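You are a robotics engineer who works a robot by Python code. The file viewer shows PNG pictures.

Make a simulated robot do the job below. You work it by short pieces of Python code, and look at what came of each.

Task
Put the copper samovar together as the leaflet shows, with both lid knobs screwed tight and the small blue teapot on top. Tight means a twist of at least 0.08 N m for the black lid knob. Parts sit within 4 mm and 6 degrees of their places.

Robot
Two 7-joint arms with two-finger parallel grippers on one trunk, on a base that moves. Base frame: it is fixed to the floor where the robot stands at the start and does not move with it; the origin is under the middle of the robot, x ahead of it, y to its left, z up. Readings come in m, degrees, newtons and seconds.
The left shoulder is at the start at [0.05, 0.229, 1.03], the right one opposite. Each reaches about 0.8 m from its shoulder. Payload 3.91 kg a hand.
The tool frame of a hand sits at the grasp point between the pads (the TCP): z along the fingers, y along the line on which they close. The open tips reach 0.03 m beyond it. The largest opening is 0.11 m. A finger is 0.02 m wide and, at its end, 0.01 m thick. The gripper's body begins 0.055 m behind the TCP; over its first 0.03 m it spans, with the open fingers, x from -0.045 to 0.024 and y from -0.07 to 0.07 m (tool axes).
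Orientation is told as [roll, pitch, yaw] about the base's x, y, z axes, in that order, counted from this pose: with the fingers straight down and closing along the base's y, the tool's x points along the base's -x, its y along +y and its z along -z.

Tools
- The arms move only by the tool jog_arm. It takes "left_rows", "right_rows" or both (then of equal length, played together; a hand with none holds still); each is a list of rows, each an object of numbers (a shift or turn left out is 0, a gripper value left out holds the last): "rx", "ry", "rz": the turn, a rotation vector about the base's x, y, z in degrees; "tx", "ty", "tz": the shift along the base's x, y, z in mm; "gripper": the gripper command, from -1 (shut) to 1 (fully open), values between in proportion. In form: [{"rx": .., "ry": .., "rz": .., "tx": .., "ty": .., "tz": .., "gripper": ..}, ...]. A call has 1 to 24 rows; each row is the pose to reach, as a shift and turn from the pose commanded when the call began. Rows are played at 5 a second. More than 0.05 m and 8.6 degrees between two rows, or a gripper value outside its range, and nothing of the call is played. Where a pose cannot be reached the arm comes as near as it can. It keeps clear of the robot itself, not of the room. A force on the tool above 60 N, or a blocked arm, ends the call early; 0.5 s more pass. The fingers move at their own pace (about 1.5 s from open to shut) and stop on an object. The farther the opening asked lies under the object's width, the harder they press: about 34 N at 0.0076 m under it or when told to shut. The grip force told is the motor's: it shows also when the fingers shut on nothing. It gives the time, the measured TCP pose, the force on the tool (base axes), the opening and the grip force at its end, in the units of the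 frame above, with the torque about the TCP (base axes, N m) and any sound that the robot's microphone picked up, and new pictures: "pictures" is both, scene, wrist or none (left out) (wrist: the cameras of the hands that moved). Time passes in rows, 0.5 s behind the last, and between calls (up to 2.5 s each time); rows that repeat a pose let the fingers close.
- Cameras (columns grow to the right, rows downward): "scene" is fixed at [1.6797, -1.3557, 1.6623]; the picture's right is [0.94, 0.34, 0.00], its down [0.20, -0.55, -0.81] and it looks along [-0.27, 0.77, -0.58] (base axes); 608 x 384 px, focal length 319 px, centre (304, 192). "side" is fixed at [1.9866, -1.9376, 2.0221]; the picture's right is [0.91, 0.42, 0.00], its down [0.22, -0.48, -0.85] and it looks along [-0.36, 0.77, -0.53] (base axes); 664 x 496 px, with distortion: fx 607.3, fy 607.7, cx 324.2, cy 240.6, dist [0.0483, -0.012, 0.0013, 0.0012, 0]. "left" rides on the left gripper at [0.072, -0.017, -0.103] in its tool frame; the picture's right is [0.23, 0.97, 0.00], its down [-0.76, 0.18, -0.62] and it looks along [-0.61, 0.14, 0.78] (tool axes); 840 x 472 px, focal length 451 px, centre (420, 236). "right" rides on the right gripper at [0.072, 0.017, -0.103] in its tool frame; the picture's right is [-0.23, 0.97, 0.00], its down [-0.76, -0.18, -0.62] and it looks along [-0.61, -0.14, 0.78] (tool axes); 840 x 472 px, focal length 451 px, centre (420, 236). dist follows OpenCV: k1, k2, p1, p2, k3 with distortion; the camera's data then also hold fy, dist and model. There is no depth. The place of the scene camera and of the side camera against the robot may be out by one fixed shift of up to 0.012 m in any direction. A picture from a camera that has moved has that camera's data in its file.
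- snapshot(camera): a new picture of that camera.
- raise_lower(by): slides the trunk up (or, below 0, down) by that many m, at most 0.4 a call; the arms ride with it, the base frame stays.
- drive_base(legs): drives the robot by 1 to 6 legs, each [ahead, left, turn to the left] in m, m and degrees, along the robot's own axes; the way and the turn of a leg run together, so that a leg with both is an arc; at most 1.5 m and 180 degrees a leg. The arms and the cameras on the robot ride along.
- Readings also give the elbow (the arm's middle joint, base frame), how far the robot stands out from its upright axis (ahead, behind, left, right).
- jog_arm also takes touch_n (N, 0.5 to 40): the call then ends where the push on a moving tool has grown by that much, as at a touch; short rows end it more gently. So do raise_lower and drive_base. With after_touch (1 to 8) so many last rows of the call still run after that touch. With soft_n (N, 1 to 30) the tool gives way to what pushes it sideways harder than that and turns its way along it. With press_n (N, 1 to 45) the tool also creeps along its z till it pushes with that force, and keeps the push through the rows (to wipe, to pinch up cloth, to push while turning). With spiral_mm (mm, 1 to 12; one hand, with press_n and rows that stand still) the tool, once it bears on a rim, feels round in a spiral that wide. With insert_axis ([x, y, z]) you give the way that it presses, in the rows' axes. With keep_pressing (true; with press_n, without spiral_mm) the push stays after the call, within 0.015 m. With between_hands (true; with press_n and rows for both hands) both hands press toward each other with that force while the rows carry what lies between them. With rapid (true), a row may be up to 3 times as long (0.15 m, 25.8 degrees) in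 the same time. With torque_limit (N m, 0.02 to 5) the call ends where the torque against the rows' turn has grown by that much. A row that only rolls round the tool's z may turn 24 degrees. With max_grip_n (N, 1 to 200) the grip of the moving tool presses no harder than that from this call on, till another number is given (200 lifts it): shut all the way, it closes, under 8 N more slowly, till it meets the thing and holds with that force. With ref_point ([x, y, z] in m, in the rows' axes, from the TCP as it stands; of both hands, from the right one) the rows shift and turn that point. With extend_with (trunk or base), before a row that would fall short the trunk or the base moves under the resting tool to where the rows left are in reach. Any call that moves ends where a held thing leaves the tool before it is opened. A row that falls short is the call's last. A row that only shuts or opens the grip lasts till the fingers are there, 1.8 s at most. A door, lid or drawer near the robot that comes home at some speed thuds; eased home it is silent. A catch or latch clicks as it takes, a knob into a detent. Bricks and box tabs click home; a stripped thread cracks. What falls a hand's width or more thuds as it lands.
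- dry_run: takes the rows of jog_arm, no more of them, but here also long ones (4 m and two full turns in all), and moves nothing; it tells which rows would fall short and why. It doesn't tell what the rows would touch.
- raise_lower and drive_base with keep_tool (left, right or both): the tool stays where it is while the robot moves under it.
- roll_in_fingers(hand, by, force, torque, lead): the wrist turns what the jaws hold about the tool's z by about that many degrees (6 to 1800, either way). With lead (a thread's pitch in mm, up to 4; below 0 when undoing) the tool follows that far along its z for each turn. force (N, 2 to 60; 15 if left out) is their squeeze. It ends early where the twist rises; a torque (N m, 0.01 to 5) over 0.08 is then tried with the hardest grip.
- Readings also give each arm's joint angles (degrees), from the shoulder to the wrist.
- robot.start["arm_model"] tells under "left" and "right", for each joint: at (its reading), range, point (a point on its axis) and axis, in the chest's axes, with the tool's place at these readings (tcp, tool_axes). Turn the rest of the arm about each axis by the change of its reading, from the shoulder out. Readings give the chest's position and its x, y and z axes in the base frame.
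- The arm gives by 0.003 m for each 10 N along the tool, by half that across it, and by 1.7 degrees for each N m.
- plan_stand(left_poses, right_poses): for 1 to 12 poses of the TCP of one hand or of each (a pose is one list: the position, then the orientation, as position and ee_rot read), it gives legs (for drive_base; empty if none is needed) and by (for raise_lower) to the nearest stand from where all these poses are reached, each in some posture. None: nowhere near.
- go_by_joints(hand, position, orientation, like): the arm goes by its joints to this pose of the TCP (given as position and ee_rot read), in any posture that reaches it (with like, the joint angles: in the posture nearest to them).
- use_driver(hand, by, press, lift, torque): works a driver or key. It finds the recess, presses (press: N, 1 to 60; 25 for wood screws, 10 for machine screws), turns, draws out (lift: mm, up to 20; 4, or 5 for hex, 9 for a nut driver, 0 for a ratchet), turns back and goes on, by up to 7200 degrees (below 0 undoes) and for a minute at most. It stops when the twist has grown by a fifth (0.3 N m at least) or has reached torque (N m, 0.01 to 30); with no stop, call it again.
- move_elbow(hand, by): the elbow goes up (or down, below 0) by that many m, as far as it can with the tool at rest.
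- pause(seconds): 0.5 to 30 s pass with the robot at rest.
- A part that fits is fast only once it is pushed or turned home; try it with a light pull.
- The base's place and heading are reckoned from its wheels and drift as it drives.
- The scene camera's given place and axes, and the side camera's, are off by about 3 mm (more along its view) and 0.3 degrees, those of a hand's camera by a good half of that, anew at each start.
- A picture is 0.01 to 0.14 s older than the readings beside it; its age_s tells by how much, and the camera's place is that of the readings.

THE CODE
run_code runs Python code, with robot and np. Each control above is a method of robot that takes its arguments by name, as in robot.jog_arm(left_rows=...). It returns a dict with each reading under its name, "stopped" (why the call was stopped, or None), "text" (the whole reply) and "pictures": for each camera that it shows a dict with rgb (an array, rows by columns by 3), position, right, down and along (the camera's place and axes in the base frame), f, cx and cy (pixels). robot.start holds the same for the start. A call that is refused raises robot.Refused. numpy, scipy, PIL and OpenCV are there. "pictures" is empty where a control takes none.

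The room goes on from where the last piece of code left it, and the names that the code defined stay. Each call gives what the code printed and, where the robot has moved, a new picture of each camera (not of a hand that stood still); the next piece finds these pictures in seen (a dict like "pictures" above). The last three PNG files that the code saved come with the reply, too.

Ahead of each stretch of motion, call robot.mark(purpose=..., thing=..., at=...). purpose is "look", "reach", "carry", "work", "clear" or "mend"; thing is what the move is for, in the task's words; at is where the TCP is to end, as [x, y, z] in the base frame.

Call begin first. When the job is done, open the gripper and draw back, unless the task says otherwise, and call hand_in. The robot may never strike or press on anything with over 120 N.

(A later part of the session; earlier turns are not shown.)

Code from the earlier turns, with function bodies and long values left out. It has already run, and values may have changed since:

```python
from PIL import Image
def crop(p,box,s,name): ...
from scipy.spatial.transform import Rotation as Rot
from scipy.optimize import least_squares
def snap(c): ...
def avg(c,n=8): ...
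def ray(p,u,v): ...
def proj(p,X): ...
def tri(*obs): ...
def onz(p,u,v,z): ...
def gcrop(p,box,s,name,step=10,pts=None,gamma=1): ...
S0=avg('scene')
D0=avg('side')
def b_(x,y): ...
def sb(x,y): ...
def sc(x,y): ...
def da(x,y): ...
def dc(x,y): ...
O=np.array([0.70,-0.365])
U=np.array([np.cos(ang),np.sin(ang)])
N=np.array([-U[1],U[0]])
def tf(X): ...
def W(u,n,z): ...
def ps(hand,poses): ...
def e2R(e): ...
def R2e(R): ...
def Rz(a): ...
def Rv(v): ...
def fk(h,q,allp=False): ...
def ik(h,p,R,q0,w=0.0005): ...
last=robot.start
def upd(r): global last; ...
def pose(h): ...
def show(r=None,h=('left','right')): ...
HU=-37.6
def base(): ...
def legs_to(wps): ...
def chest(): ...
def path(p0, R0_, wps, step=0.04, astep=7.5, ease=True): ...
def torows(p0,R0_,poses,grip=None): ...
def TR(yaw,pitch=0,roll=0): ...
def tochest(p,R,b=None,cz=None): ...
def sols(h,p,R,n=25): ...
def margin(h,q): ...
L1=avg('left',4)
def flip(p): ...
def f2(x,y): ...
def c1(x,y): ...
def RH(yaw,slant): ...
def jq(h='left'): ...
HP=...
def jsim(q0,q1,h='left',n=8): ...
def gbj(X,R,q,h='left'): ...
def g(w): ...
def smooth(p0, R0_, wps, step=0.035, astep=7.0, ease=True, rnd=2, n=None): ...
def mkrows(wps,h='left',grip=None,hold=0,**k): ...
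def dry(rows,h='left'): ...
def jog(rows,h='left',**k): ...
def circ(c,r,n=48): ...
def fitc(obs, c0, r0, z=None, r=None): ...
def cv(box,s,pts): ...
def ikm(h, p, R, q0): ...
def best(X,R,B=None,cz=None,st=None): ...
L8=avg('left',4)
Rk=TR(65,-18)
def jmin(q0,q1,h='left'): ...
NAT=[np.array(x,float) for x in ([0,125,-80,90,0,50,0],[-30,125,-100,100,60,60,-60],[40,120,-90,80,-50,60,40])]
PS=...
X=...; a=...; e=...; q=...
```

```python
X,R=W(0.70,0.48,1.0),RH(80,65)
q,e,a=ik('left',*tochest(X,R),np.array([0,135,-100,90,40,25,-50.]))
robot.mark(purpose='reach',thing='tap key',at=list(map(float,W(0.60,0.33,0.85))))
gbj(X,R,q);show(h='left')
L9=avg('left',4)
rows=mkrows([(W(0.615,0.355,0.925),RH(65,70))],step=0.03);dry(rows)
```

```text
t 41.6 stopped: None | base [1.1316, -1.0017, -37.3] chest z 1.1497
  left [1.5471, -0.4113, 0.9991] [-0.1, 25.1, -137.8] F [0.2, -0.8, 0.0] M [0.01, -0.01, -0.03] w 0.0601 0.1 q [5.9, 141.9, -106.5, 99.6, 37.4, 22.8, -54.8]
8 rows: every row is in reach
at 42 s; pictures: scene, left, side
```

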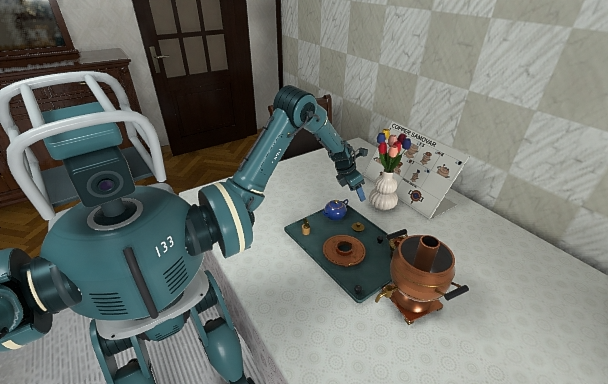

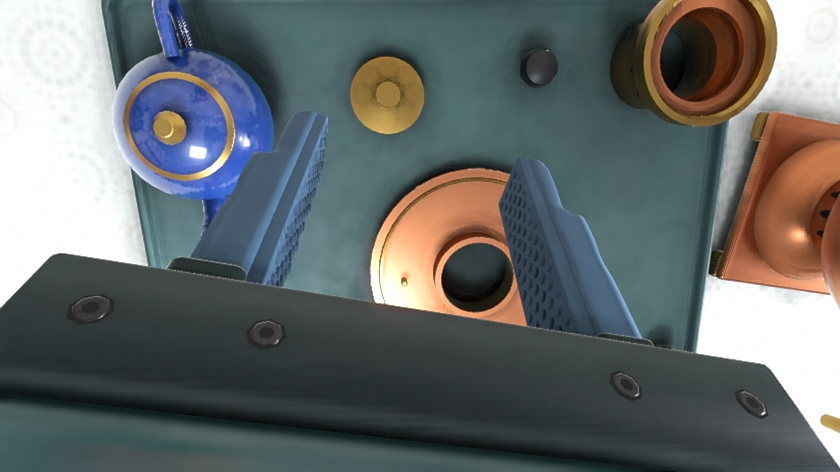

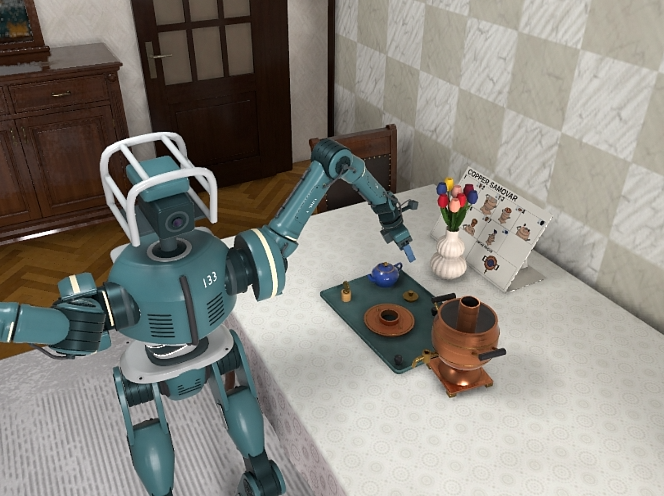

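```python
print(last['text'][-400:])
q0=np.array([-9.3,130.7,4.0,136.6,79.4,-98.6,-37.4]);q1=jq()
hl=np.array([onz(L8,388,62,.971),onz(L8,384,0,.971)]);print('left handle before',[tf(x) for x in hl],'right',tf(onz(L8,731,77,.971)))
c,C=chest()
HP2=np.array([[x,y,z] for x in(-.012,.012) for y in(-.045,.045) for z in(.03,0,-.03)]+[[x,y,z] for x in(-.045,.024) for y in(-.07,.07) for z in (-.055,-.085)]+[[.095,-.017,-.103]])
for t in np.linspace(0,1,13):
    p,R=fk('left',q0+(q1-q0)*t);p=c+C@p;R=C@R
    print(round(t,2),tf(p),'gap to handle',round(min(np.linalg.norm(p+R@x-y) for x in HP2 for y in hl),3))
S3=avg('scene',6);D4=avg('side',6)
gcrop(D4,(380,270,530,410),7,'a.png');gcrop(S3,(350,215,480,335),8,'b.png')
print('plate corners',tf(onz(L9,768,113,.80)),tf(onz(L9,720,277,.80)),'tray edge',tf(onz(L9,726,130,.795)),tf(onz(L9,697,350,.795)),'spout',tf(onz(L9,824,421,.86)))
```

```text
right_grip_width: 0.11
right_grasp_force: 0.0
right_joint angles: [120.4, -2.1, 64.7, 88.4, 57.3, 113.5, 79.7]
right_elbow: [1.2388, -1.3822, 1.317]
trunk travel left (down, up): [-0.37, 0.133]
robot x, y, heading: [1.1316, -1.0017, -37.3]
stands out: [0.379, 0.295, 0.766, 0.575]
chest position: [1.1334, -1.0028, 1.1497]
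chest axes: [[0.7952, -0.6064, 0.0], [0.6064, 0.7952, 0.0], [0.0, 0.0, 1.0]]
left handle before [array([1.014, 0.337, 0.971]), array([1.004, 0.379, 0.971])] right [1.246 0.392 0.971]
0.0 [1.031 0.212 1.08 ] gap to handle 0.138
0.08 [1.038 0.239 1.054] gap to handle 0.101
0.17 [1.041 0.27  1.032] gap to handle 0.063
0.25 [1.037 0.304 1.013] gap to handle 0.031
0.33 [1.026 0.339 0.998] gap to handle 0.026
0.42 [1.008 0.375 0.986] gap to handle 0.043
0.5 [0.982 0.408 0.978] gap to handle 0.029
0.58 [0.949 0.438 0.973] gap to handle 0.028
0.67 [0.909 0.462 0.972] gap to handle 0.041
0.75 [0.863 0.48  0.974] gap to handle 0.089
0.83 [0.812 0.49  0.979] gap to handle 0.142
0.92 [0.757 0.49  0.988] gap to handle 0.198
1.0 [0.7   0.481 0.999] gap to handle 0.255
plate corners [0.979 0.52  0.8  ] [0.966 0.391 0.8  ] tray edge [0.952 0.507 0.795] [0.963 0.323 0.795] spout [1.021 0.298 0.86 ]
at 42 s; pictures: a.png, b.png
```

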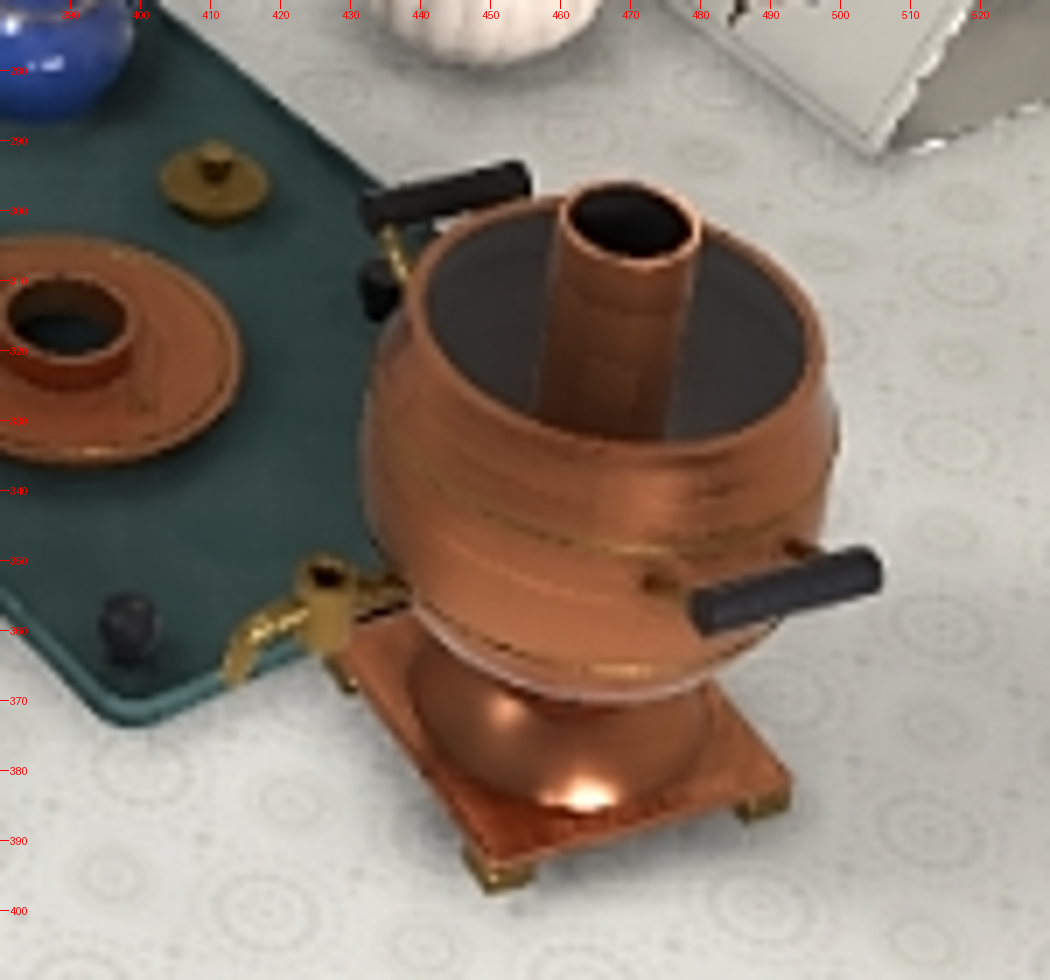

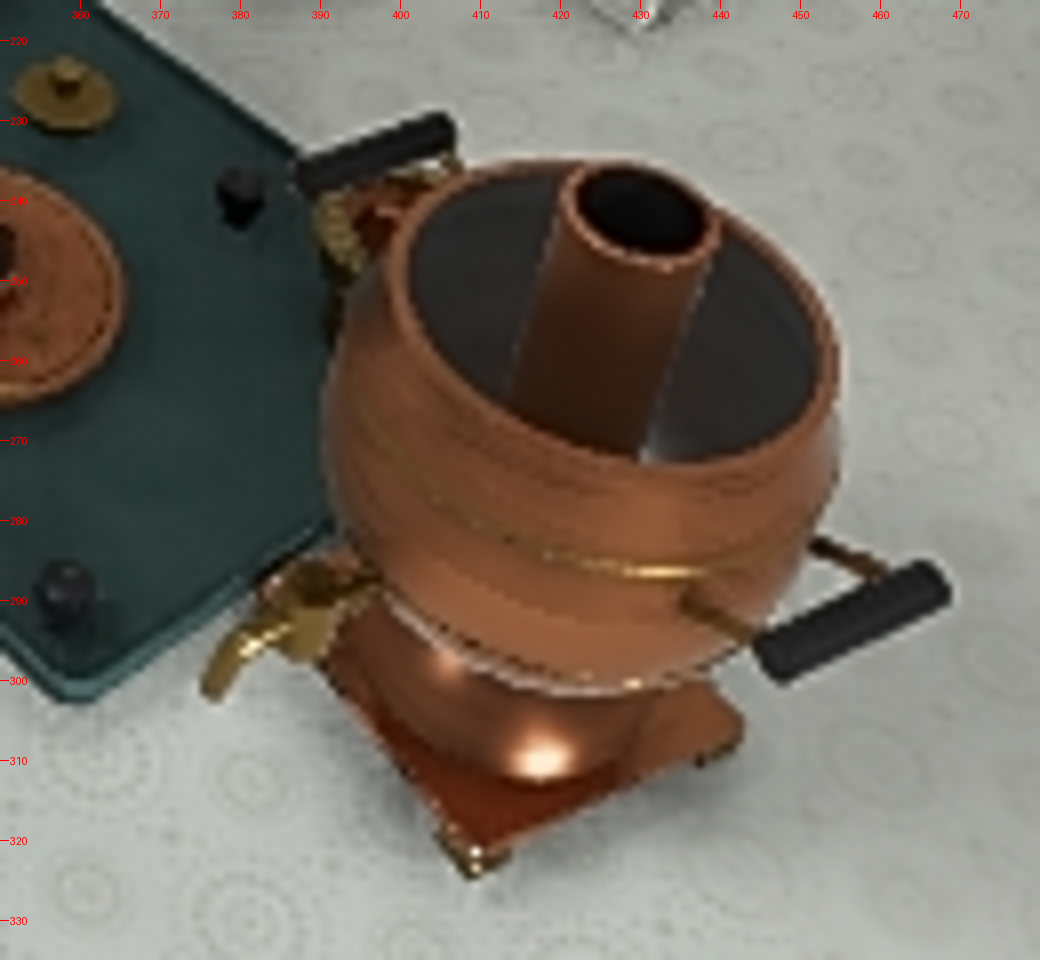

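```python
def tfa(X): 
    X=np.atleast_2d(X); return np.c_[(X[:,:2]-O)@U,(X[:,:2]-O)@N,X[:,2]]
def d_rev(Q,c,prof):
    r=np.linalg.norm(Q[:,:2]-c,axis=1);z=Q[:,2];pr=np.array(prof);Pz=np.c_[r,z]
    pr2=np.vstack([[0,pr[0,1]],pr,[0,pr[-1,1]]]);d=np.full(len(Q),9.)
    for a,b in zip(pr2,pr2[1:]):
        t=np.clip((Pz-a)@(b-a)/max((b-a)@(b-a),1e-12),0,1);d=np.minimum(d,np.linalg.norm(Pz-a-t[:,None]*(b-a),axis=1))
    ins=(z>pr[0,1])&(z<pr[-1,1])&(r<np.interp(z,pr[:,1],pr[:,0]));return np.where(ins,-d,d)
def d_cap(Q,a,b,r):
    a=np.array(a);b=np.array(b);t=np.clip((Q-a)@(b-a)/((b-a)@(b-a)),0,1);return np.linalg.norm(Q-a-t[:,None]*(b-a),axis=1)-r
SAM=dict(c=np.array([1.038,0.448]),yaw=-6.)
def sp(x,y,z): return np.r_[SAM['c']+Rz(SAM['yaw'])[:2,:2]@[x,y],z]
def cyl(c,r,z1,z0=0.78): return lambda Q:d_rev(Q,np.array(c),[(r,z0),(r,z1)])
OBS=dict(table=lambda Q:np.where(Q[:,1]>-0.04,Q[:,2]-0.785,9),
 body=lambda Q:d_rev(Q,SAM['c'],[(.09,.78),(.09,.805),(.05,.83),(.04,.86),(.078,.90),(.091,.93),(.091,.965),(.08,1.0),(.08,1.003),(.024,1.004),(.024,1.047)]),
 handles=lambda Q:np.min([d_cap(Q,sp(s*.122,-.04,.971),sp(s*.122,.04,.971),.009) for s in(-1,1)]+[d_cap(Q,sp(s*.122,y,.971),sp(s*.08,y,.945),.004) for s in(-1,1) for y in(-.035,.035)],0),
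 tap=lambda Q:np.minimum(d_cap(Q,sp(0,-.113,.885),sp(0,-.113,.896),.012),d_cap(Q,sp(0,-.12,.888),sp(0,-.15,.87),.01)),
 key=cyl((.60,.33),.02,.86),lid=lambda Q:d_rev(Q,np.array([.757,.40]),[(.08,.78),(.08,.80),(.03,.805),(.03,.815)]),k2=cyl((.938,.312),.012,.812),k1=cyl((.80,.54),.012,.812),cap=cyl((.70,.52),.026,.81),
 crown=cyl((.89,.55),.043,.85),pot=lambda Q:np.minimum(cyl((.575,.495),.047,.868)(Q),d_cap(Q,(.57,.43,.84),(.58,.56,.84),.015)),
 vase=cyl((.59,.72),.075,1.14),leaflet=lambda Q:np.where((Q[:,0]>.35)&(Q[:,0]<.86),0.80-Q[:,1],9))
def handpts(w):
    P_=[[x,s*(w/2+y),z] for s in(-1,1) for x,y,z in [(a*.01,b,.03) for a in(-1,1) for b in(0,.01)]+[(a*.011,b,zz) for a in(-1,1) for b in(0,.016) for zz in(.005,-.02,-.045)]]
    P_+=[[x,y,z] for x in(-.045,-.01,.024) for y in np.linspace(-.07,.07,9) for z in(-.055,-.075,-.10)]
    P_+=[[.045*np.cos(t),.045*np.sin(t),z] for t in np.arange(12)*np.pi/6 for z in(-.12,-.145,-.17,-.2)]
    P_+=[[x,y,z] for x in(.04,.06,.095) for y in(-.037,.003) for z in(-.085,-.125)]
    return np.array(P_)
def clear(poses,w=0.06,skip=(),held=None,arm=True,verbose=True):
    H=handpts(w)
    if held is not None: H=np.vstack([H,held])
    p0,R0_=pose('left');seq=[(p0,R0_)]+list(poses);m={};q=jq();c,C=chest()
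    for i,(a,b) in enumerate(zip(seq,seq[1:])):
        for t in (.33,.67,1):
            p=a[0]+(b[0]-a[0])*t;R=Rot.from_rotvec(Rot.from_matrix(b[1]@a[1].T).as_rotvec()*t).as_matrix()@a[1]
            Q=tfa(p+H@R.T)
            for k,f in OBS.items():
                if k in skip: continue
                d=f(Q).min()
                if d<m.get(k,(9,))[0]: m[k]=(round(float(d),3),i+1)
        if arm:
            q,e,an=ik('left',*tochest(*b),q);pts=fk('left',q,True)[2];pts=c+pts@C.T
            Q=tfa(np.vstack([np.linspace(pts[1],pts[3],8),np.linspace(pts[3],pts[5],10)]))
            for k,f in OBS.items():
                d=f(Q).min()-.05
                if d<m.get('arm-'+k,(9,))[0]: m['arm-'+k]=(round(float(d),3),i+1)
    out={k:v for k,v in m.items() if v[0]<0.04}
    if verbose: print('clearance',out,'q end',np.round(q))
    return min([v[0] for v in m.values()])
def plan(wps,w=0.06,skip=(),held=None,grip=None,hold=0,need=0.004,**k):
    p,R=pose('left');ps_=smooth(p,R,wps,**k);cl=clear(ps_,w,skip,held)
    rows=torows(p,R,ps_+[ps_[-1]]*hold,grip);ok=len(rows)<=24 and dry(rows)
    if len(rows)>24: print('too many rows',len(rows))
    return rows if ok and cl>need else None
def mark(purpose,thing,X): robot.mark(purpose=purpose,thing=thing,at=list(map(float,X)))
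rows=plan([(W(0.615,0.355,0.925),RH(65,70))],step=0.03)
if rows:
    mark('reach','tap key',W(0.60,0.33,0.85));jog(rows);L10=avg('left',4)
```

```text
clearance {'key': (0.039, 8)} q end [  24.  145. -130.  114.   55.   22. -108.]
8 rows: every row is in reach
t 43.6 stopped: None | base [1.1317, -1.0017, -37.3] chest z 1.1496
  left [1.4035, -0.459, 0.9264] [0.0, 20.0, -152.5] F [0.3, 0.8, 0.8] M [-0.01, 0.02, 0.0] w 0.0601 0.0 q [26.8, 146.9, -129.4, 113.9, 48.3, 19.8, -102.6]
  extra {"left joints allow a turn about the tool's z of": [70.0, -290.0]}
  table frame [0.615 0.355 0.926]
at 44 s; pictures: scene, left, side
```

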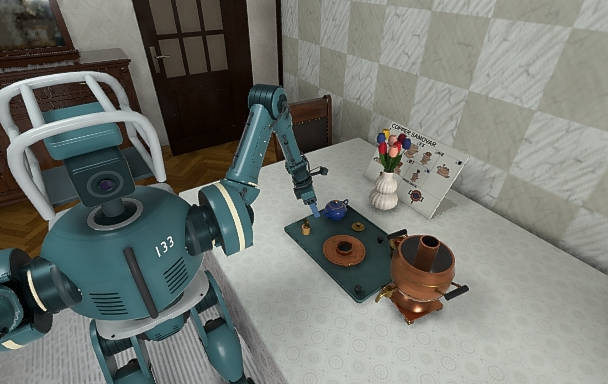

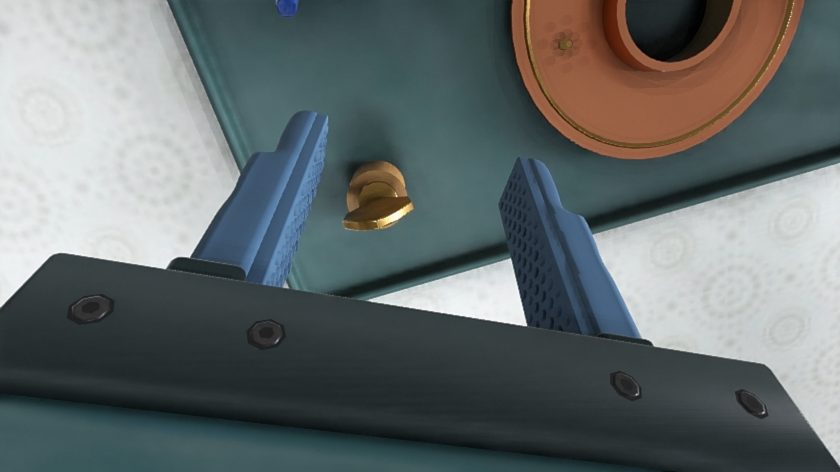

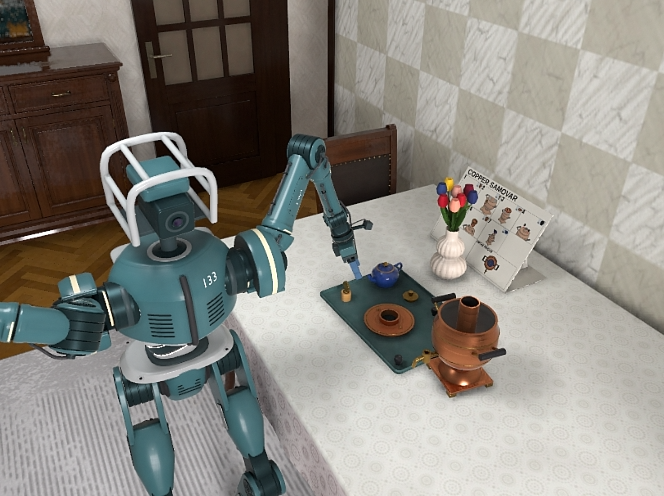

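```python
gcrop(L10,(325,145,435,245),9,'a.png',gamma=.8)
gcrop(L10,(500,0,820,170),4,'b.png',step=20)
gcrop(L9,(340,40,570,335),3.6,'c.png',step=20)
```

```text
at 44 s; pictures: a.png, b.png, c.png
```

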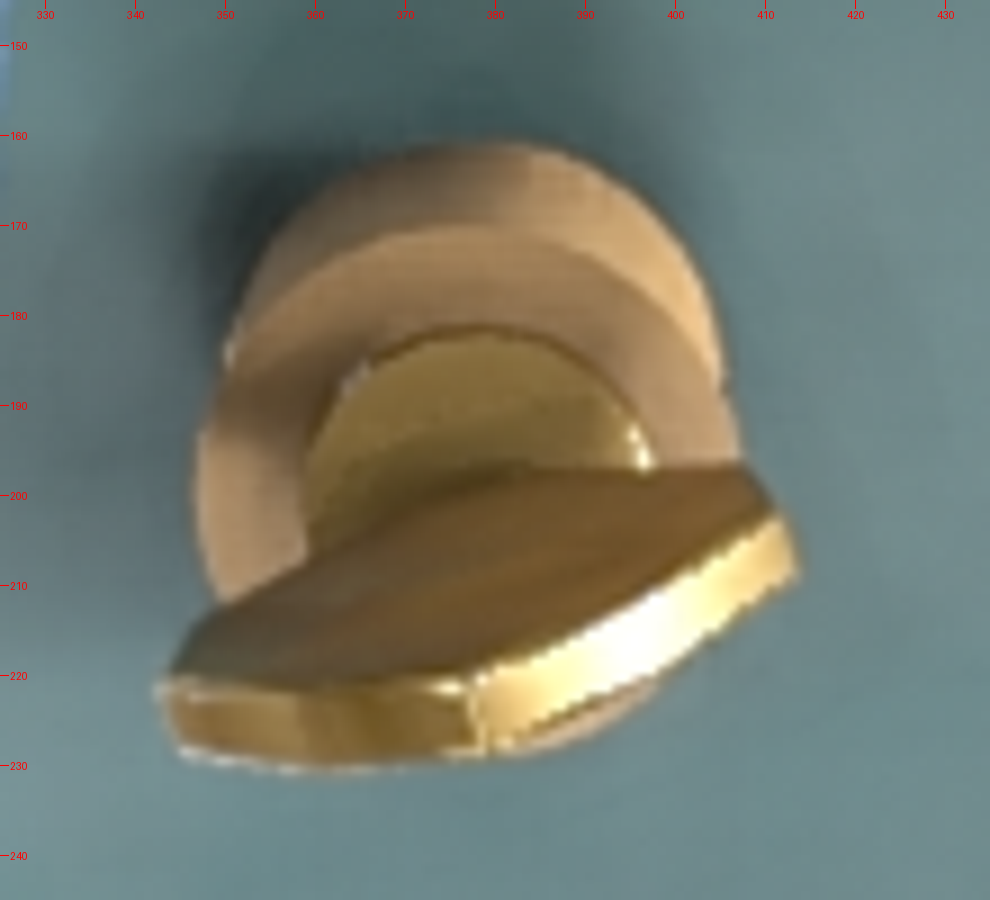

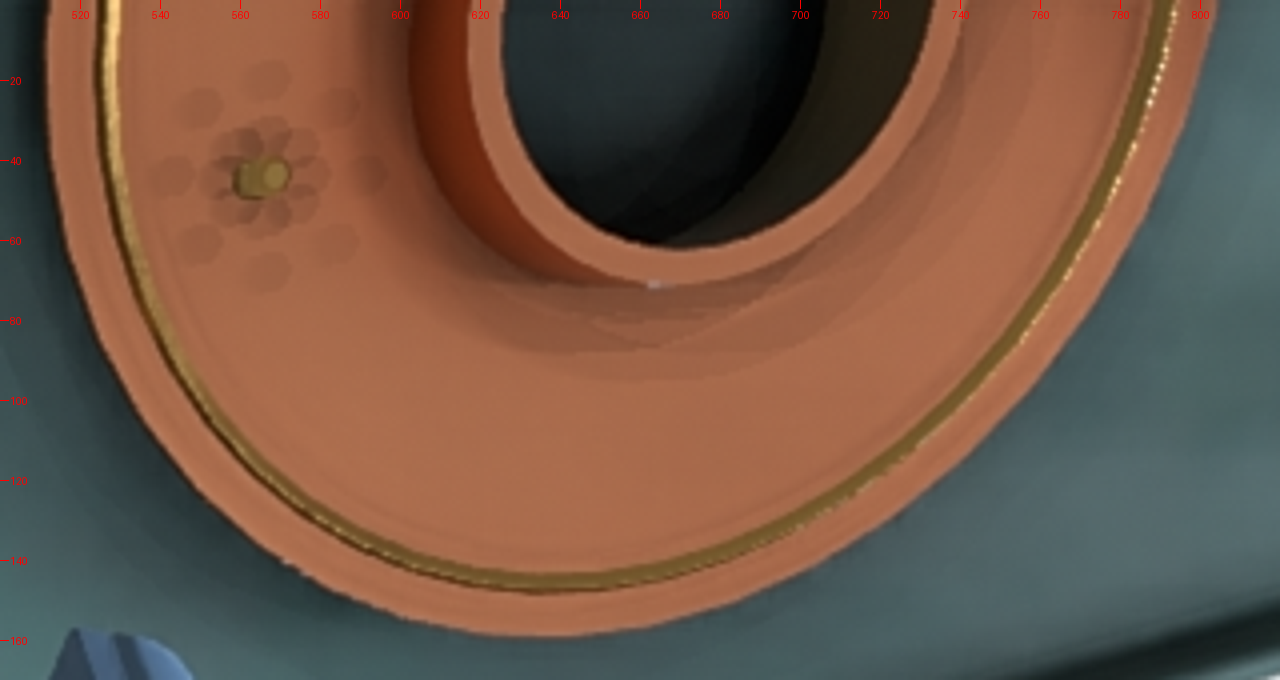

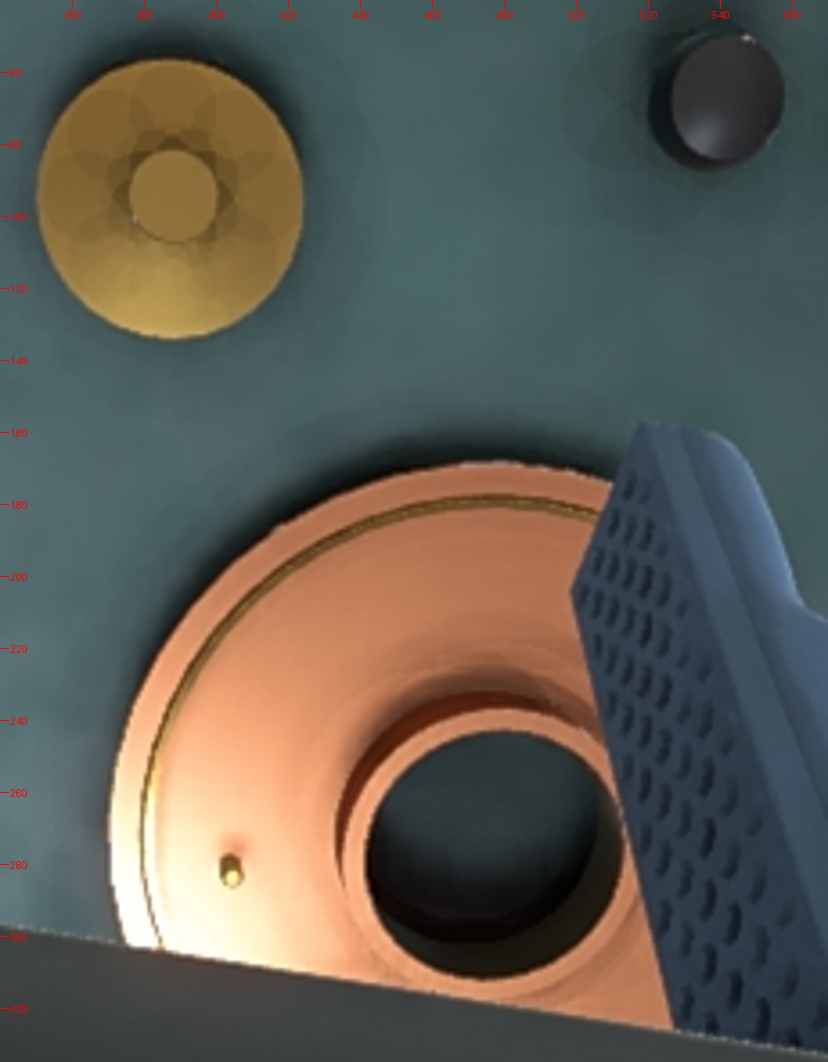

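```python
i8=cv((0,0),5,[(470,104),(293,245),(646,235),(460,377),(340,150),(600,145),(590,333),(340,338)])
i9=cv((340,40),3.6,[(505,730),(366,865),(490,980),(400,775),(400,945),(590,935),(590,770)])
i10=cv((500,0),4,[(501,60),(690,247),(930,40),(560,195),(850,170)])
LC,r_,e=fitc([(L8,i8),(L9,i9),(L10,i10)],W(0.757,0.40,0.815),0.025);print('collar in',tf(LC),r_,e)
print('collar out',fitc([(L8,cv((0,0),5,[(470,83),(266,245),(674,235),(460,401)])),(L10,cv((500,0),4,[(468,50),(690,283),(964,30)]))],LC,0.028,z=LC[2]))
o8=cv((0,0),5,[(500,700),(994,295),(4,310),(170,607),(860,570),(940,130)]);o9=cv((340,40),3.6,[(480,462),(108,830),(200,600),(330,497),(600,482)]);o10=cv((500,0),4,[(46,60),(540,636),(1215,10),(200,475),(1000,425),(800,565)])
LR,r_,e=fitc([(L8,o8),(L9,o9),(L10,o10)],W(0.757,0.40,0.80),0.078);print('rim',tf(LR),r_,e)
SL,e=tri((L8,30,45.3),(L9,404.7,283.8),(L10,568.5,43.7));print('studL top',tf(SL),e,np.linalg.norm((SL-LC)[:2]))
print('studL base',tf(tri((L8,35.3,51.8),(L9,403.8,280),(L10,562,45))[0]))
SR=onz(L8,166.2,62.3,SL[2]);print('studR',tf(SR),np.degrees(np.arctan2(*(SR-SL)[[1,0]]))-HU,np.linalg.norm(SR-SL)/2)
print('side res',proj(D0,LC)-[389.7,315.3],'scene',proj(S0,LC)-[344.4,246.9])
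gcrop(D4,(328,272,368,308),22,'a.png',step=5);gcrop(S3,(290,210,322,240),26,'b.png',step=5)
Image.fromarray(flip(L1)).crop((475,235,535,285)).resize((960,800),Image.LANCZOS).save('c.png')
```

```text
collar in [0.763 0.396 0.813] 0.027056646621689835 0.9126571098187843
collar out (array([ 1.5468, -0.5171,  0.8128]), np.float64(0.03153510682133779), np.float64(0.5797270637575004))
rim [0.764 0.396 0.796] 0.07903276084665596 1.2399288415697494
studL top [0.71  0.389 0.805] [array([-0.6, -0.5]), array([ 0.8, -1. ]), array([-0.3,  2. ])] 0.05397597540218637
studL base [0.71  0.389 0.796]
studR [0.818 0.402 0.805] 7.011156327298707 0.0547397388983445
side res [-1.3107  4.3108] scene [1.9612 1.1362]
at 44 s; pictures: a.png, b.png, c.png
```

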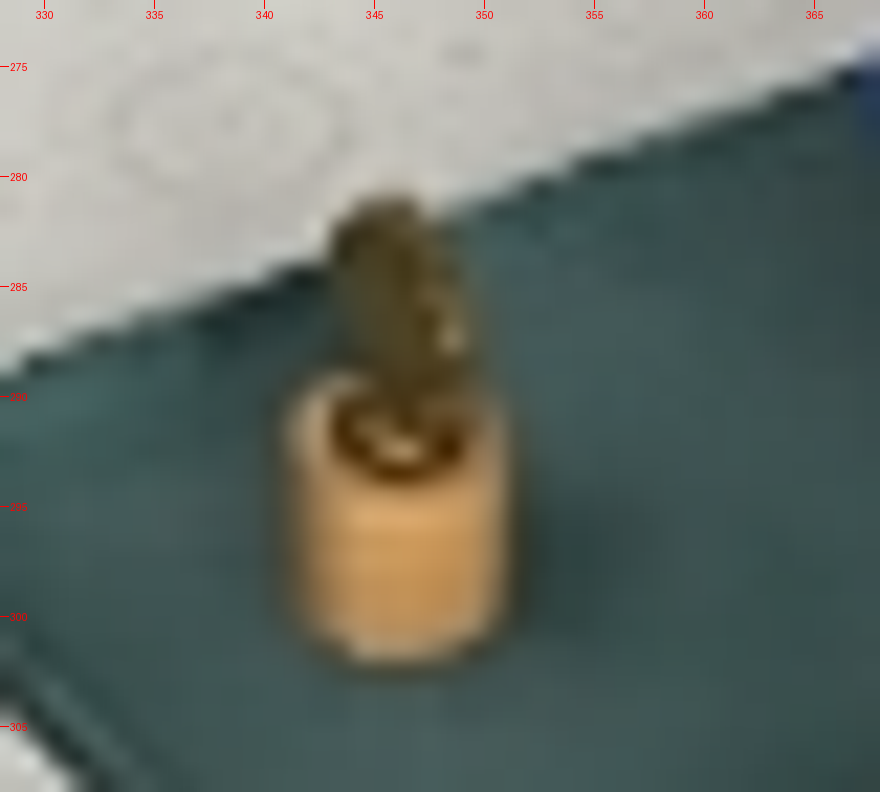

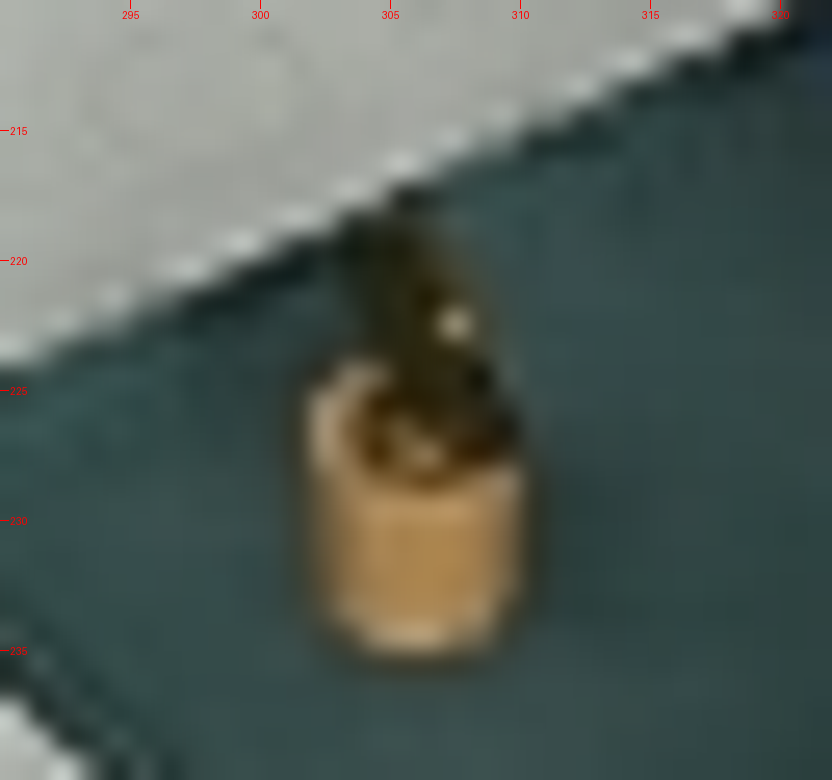

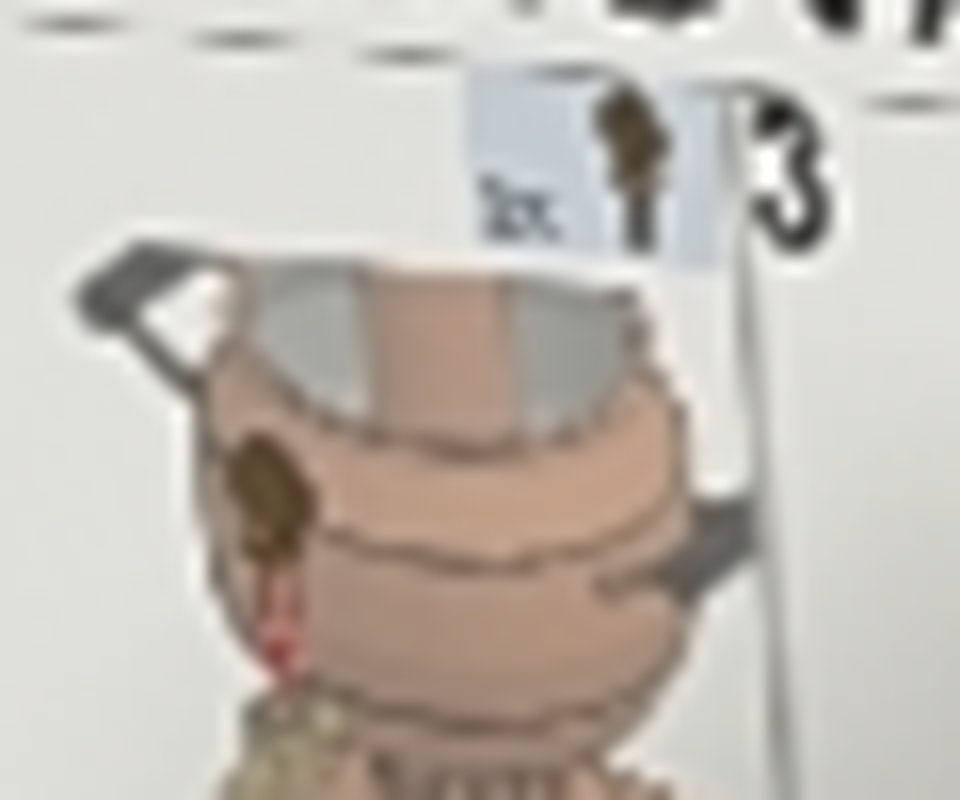

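```python
def fixd(p): q=dict(p);q['cx']=p['cx']+1.31;q['cy']=p['cy']-4.31;return q
def fixs(p): q=dict(p);q['cx']=p['cx']-1.96;q['cy']=p['cy']-1.14;return q
def triw(*obs):
    X0=tri(*obs)[0]
    s=least_squares(lambda X:np.concatenate([proj(p,X)-[u,v] for p,u,v in obs]),X0,x_scale=1e-3);return s.x,np.round(s.fun,1)
Dk,Sk=fixd(D4),fixs(S3)
KH,e=triw((L10,377.3,199.5),(Dk,346.2,291.9),(Sk,306,226.9));print('holder top',tf(KH),e)
KT,e=triw((L10,378.5,224.8),(Dk,345.7,281.3),(Sk,305,218.3));print('tip',tf(KT),e)
c_,r_,e=fitc([(L10,cv((325,145),9,[(470,224),(196,490),(742,450),(300,295),(650,290),(600,722),(215,590)]))],KH,0.015,z=KH[2]);print(tf(c_),r_,e)
cb=fitc([(L10,cv((325,145),9,[(480,141),(232,340),(722,370),(330,185),(640,200)]))],KH,r_,r=r_);print('bottom',tf(cb[0]),cb[2])
print('collar',fitc([(L10,cv((325,145),9,[(480,324),(303,500),(655,460),(350,380),(610,380)]))],KH,0.009,z=KH[2]+.003))
for z in (0.835,0.84,0.845,0.85):
    a=onz(L10,343.8,225,z);b=onz(L10,412.6,205.5,z);print(z,tf(a),tf(b),tf((a+b)/2),np.linalg.norm(a-b),np.degrees(np.arctan2(*(b-a)[[1,0]]))-HU)
print(np.linalg.norm(onz(L10,377.5,220.7,KT[2])-onz(L10,379,228.7,KT[2])))
VV,e=triw((Dk,380+325/7,270+577/7),(Sk,350+310/8,215+582/8));print('valve (fixed cams)',tf(onz(Dk,380+325/7,270+577/7,.905)),tf(onz(Sk,350+310/8,215+582/8,.905)))
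print('chim',tf(onz(Dk,380+631/7,270+222/7,1.045)),tf(onz(Sk,350+641/8,215+213/8,1.045)))
```

```text
holder top [0.596 0.335 0.813] [-0.   0.   0.3 -0.2 -0.2  0.3]
tip [0.597 0.335 0.856] [-0.1  0.2  1.  -0.   0.8  0.8]
[0.596 0.335 0.813] 0.016092354492439367 0.4171667512408899
bottom [0.597 0.335 0.785] 0.09732520540706006
collar (array([ 1.3777, -0.4635,  0.8155]), np.float64(0.010353136520829892), np.float64(0.04399432954707122))
0.835 [0.579 0.332 0.835] [0.614 0.334 0.835] [0.596 0.333 0.835] 0.03482143845094267 2.5994384537522777
0.84 [0.58  0.334 0.84 ] [0.614 0.335 0.84 ] [0.597 0.335 0.84 ] 0.03399862563310384 2.599438453752498
0.845 [0.581 0.335 0.845] [0.614 0.337 0.845] [0.597 0.336 0.845] 0.03317581281526489 2.599438453752356
0.85 [0.582 0.337 0.85 ] [0.614 0.338 0.85 ] [0.598 0.337 0.85 ] 0.03235299999742606 2.5994384537525974
0.003760720325892565
valve (fixed cams) [1.03  0.333 0.905] [1.026 0.337 0.905]
chim [1.045 0.445 1.045] [1.043 0.445 1.045]
at 44 s; pictures: none, as the robot has not moved
```

```python
OBS['lid']=lambda Q:d_rev(Q,np.array([.7635,.396]),[(.08,.78),(.08,.798),(.032,.80),(.032,.813)])
OBS['key']=cyl((.5965,.335),.017,.856);OBS['holder']=cyl((.5965,.335),.016,.813)
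SAM.update(c=np.array([1.04,0.447]),yaw=-6.)
Rk=RH(92.6,75);KG=W(0.5967,0.335,0.841);Xk=KG-Rk[:,2]*0.012
rows=plan([(Xk-Rk[:,2]*0.035,Rk),(Xk,Rk)],w=0.052,grip=g(0.052),step=0.018,astep=6)
if rows:
    mark('reach','tap key',Xk);jog(rows);L11=avg('left',4);print(tf(Xk))
    gcrop(L11,(300,80,540,300),4.5,'a.png',step=20,pts=proj(L11,np.array([KG+np.r_[U,0]*s*.017 for s in(-1,1)]+[KT])))
```

```text
clearance {'table': (0.036, 9), 'key': (0.006, 6), 'holder': (0.013, 9)} q end [  39.  142. -135.  114.   68.    1. -100.]
9 rows: every row is in reach
t 45.7 stopped: None | base [1.1316, -1.0017, -37.3] chest z 1.1488
  left [1.3753, -0.4675, 0.8504] [-0.1, 14.8, -125.1] F [0.1, 0.1, -0.3] M [0.02, 0.02, 0.01] w 0.0522 0.1 q [23.9, 130.6, -134.1, 114.5, 94.1, 17.0, -116.1]
  extra {"left joints allow a turn about the tool's z of": [60.0, -360.0]}
  table frame [0.598 0.331 0.85 ]
[0.597 0.332 0.853]
at 46 s; pictures: scene, left, side, a.png
```

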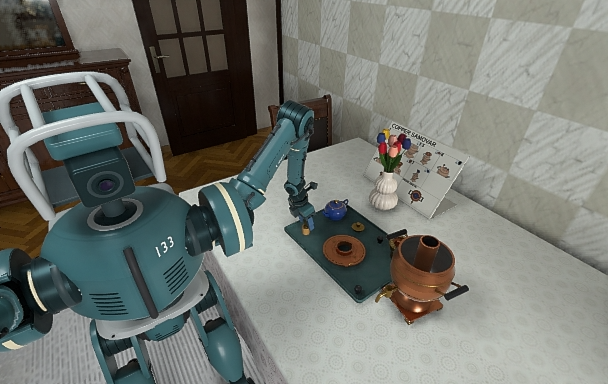

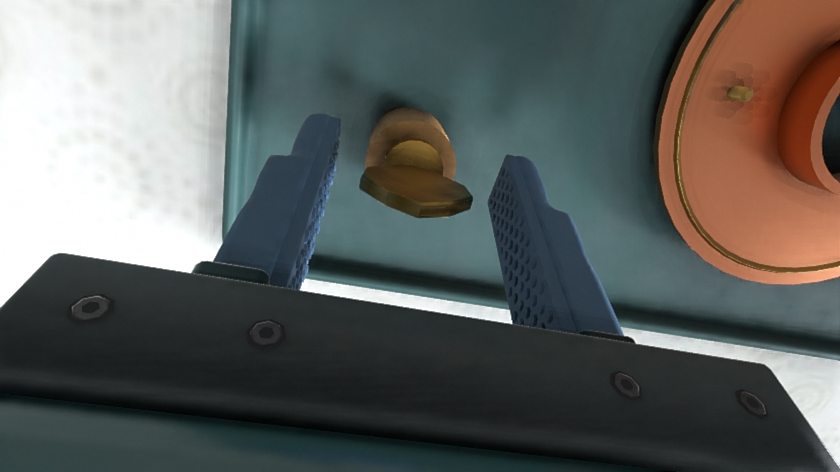

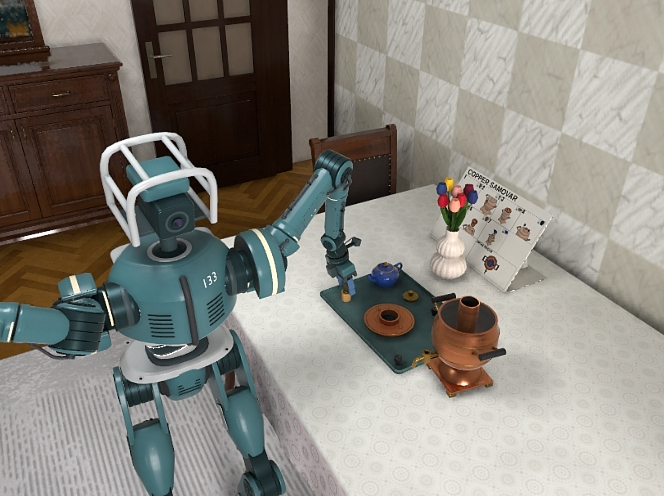

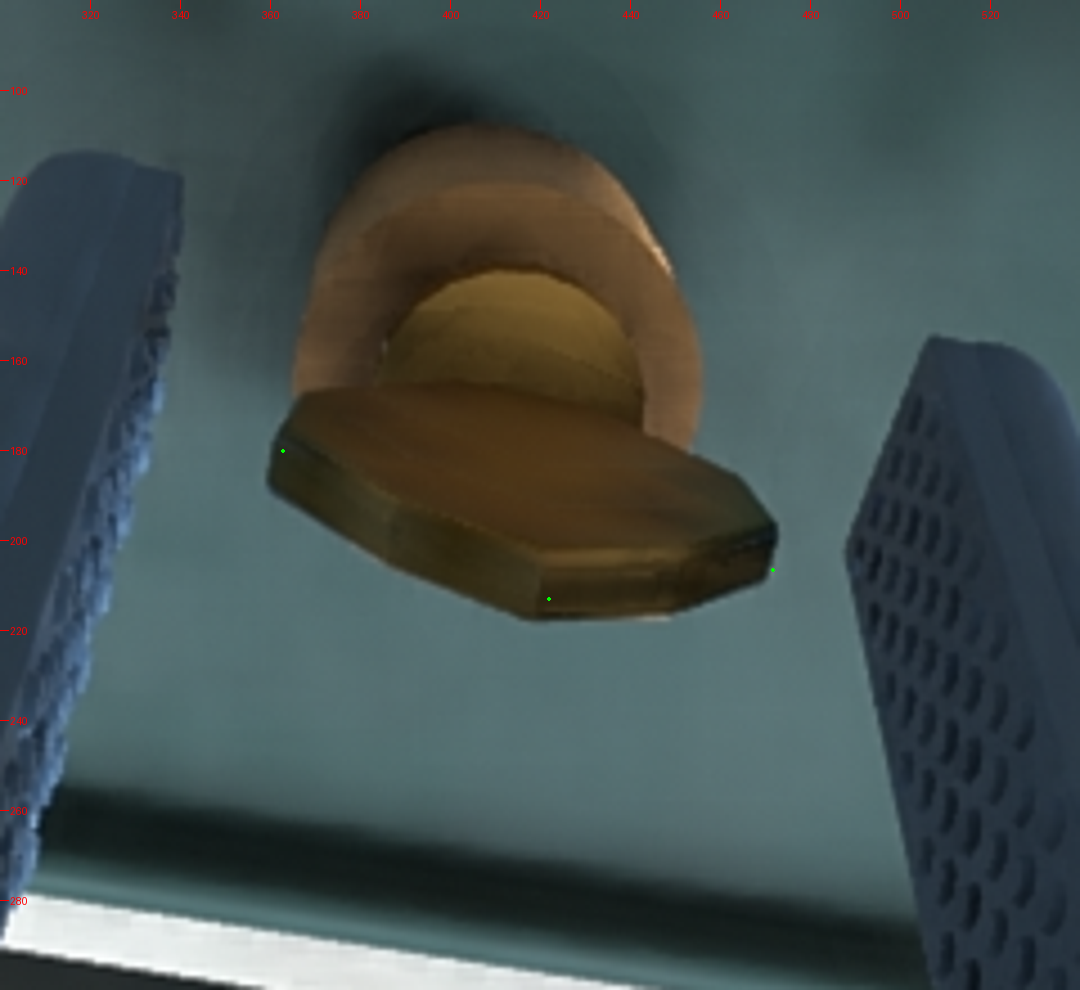

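```python
p,R=pose('left')
def tool_on(pic,u,v,ax,val,pR=None):
    p,R=pR or pose('left');o,d=ray(pic,u,v);o=R.T@(o-p);d=R.T@d;return o+d*(val-o[ax])/d[ax]
print('tips',tool_on(L11,340.5,119,2,.03),tool_on(L11,507,154.5,2,.03),tool_on(L11,488,202,2,.03))
a,e1=triw((L10,343.8,225),(L11,360,182));b,e2=triw((L10,412.6,205.5),(L11,472,201.5));t,e3=triw((L10,378.5,224.8),(L11,420,209.5))
print(tf(a),tf(b),tf(t),e1,e2,e3)
a=onz(L11,360,182,.841);b=onz(L11,472,201.5,.841);print(tf(a),tf(b),np.linalg.norm(a-b),np.degrees(np.arctan2(*(b-a)[[1,0]]))-HU,'in tool',R.T@((a+b)/2-p))
print('stud',tf(onz(L11,745,93,.805)))
```

```text
tips [ 0.0107 -0.028   0.03  ] [0.0108 0.0273 0.03  ] [-0.0087  0.0272  0.03  ]
[0.579 0.332 0.835] [0.614 0.336 0.838] [0.597 0.334 0.851] [-0.  -0.1 -0.   0. ] [-0.2 -1.4 -0.3  0.9] [-0.  -0.9 -0.2  0.5]
[0.579 0.334 0.841] [0.613 0.337 0.841] 0.03429819101459555 3.8661125566095222 in tool [ 0.0021 -0.0012  0.0103]
stud [0.707 0.39  0.805]
at 46 s; pictures: none, as the robot has not moved
```

```python
p,R=pose('left')
mark('reach','tap key',p)
d=-R[:,1]*0.001
jog([dict(tx=d[0]*1000,ty=d[1]*1000,rz=1.2,gripper=g(0.04)),dict(tx=d[0]*1000,ty=d[1]*1000,rz=1.2,gripper=g(0.024))]+[dict(tx=d[0]*1000,ty=d[1]*1000,rz=1.2,gripper=g(0.024))]*2)
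L12=snap('left');pK,RK=pose('left')
if 0.028<last['left_grip_width']<0.037 and last['left_grasp_force']>20:
    rows=plan([(pK+[0,0,0.045],RK)],w=0.034,skip=('key',),step=0.012)
    if rows:
        mark('carry','tap key',W(1.028,0.33,0.945));jog(rows);L13=avg('left',4)
        Image.fromarray(np.hstack([L12['rgb'][80:300,310:530],L13['rgb'][80:300,310:530]])).resize((1320,660),Image.BICUBIC).save('a.png')
        gcrop(avg('side',4),(320,250,380,310),12,'b.png')
```

```text
t 46.8 stopped: None | base [1.1316, -1.0017, -37.3] chest z 1.1488
  left [1.3745, -0.466, 0.8519] [-0.1, 14.9, -123.8] F [0.1, 0.5, -0.8] M [-0.02, -0.01, 0.02] w 0.0326 29.3 q [23.9, 130.6, -134.0, 114.3, 94.2, 16.6, -114.9]
  extra {'left_mean force': [-0.25, 0.13, 0.04], 'right_mean force': [-0.29, 0.03, 0.08], "left joints allow a turn about the tool's z of": [60.0, -360.0]}
  table frame [0.596 0.332 0.852]
clearance {'table': (0.037, 1), 'holder': (0.009, 1)} q end [  13.  135. -130.  117.   80.   22. -100.]
6 rows: every row is in reach
t 48.4 stopped: None | base [1.1316, -1.0017, -37.3] chest z 1.1488
  left [1.375, -0.4665, 0.8966] [-0.1, 14.9, -123.8] F [-0.3, 0.9, -0.5] M [0.01, 0.04, 0.02] w 0.0326 28.7 q [13.7, 135.1, -130.0, 117.0, 79.6, 21.0, -99.0]
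  extra {"left joints allow a turn about the tool's z of": [130.0, -270.0]}
  table frame [0.597 0.331 0.897]
at 48 s; pictures: scene, left, side, a.png, b.png
```

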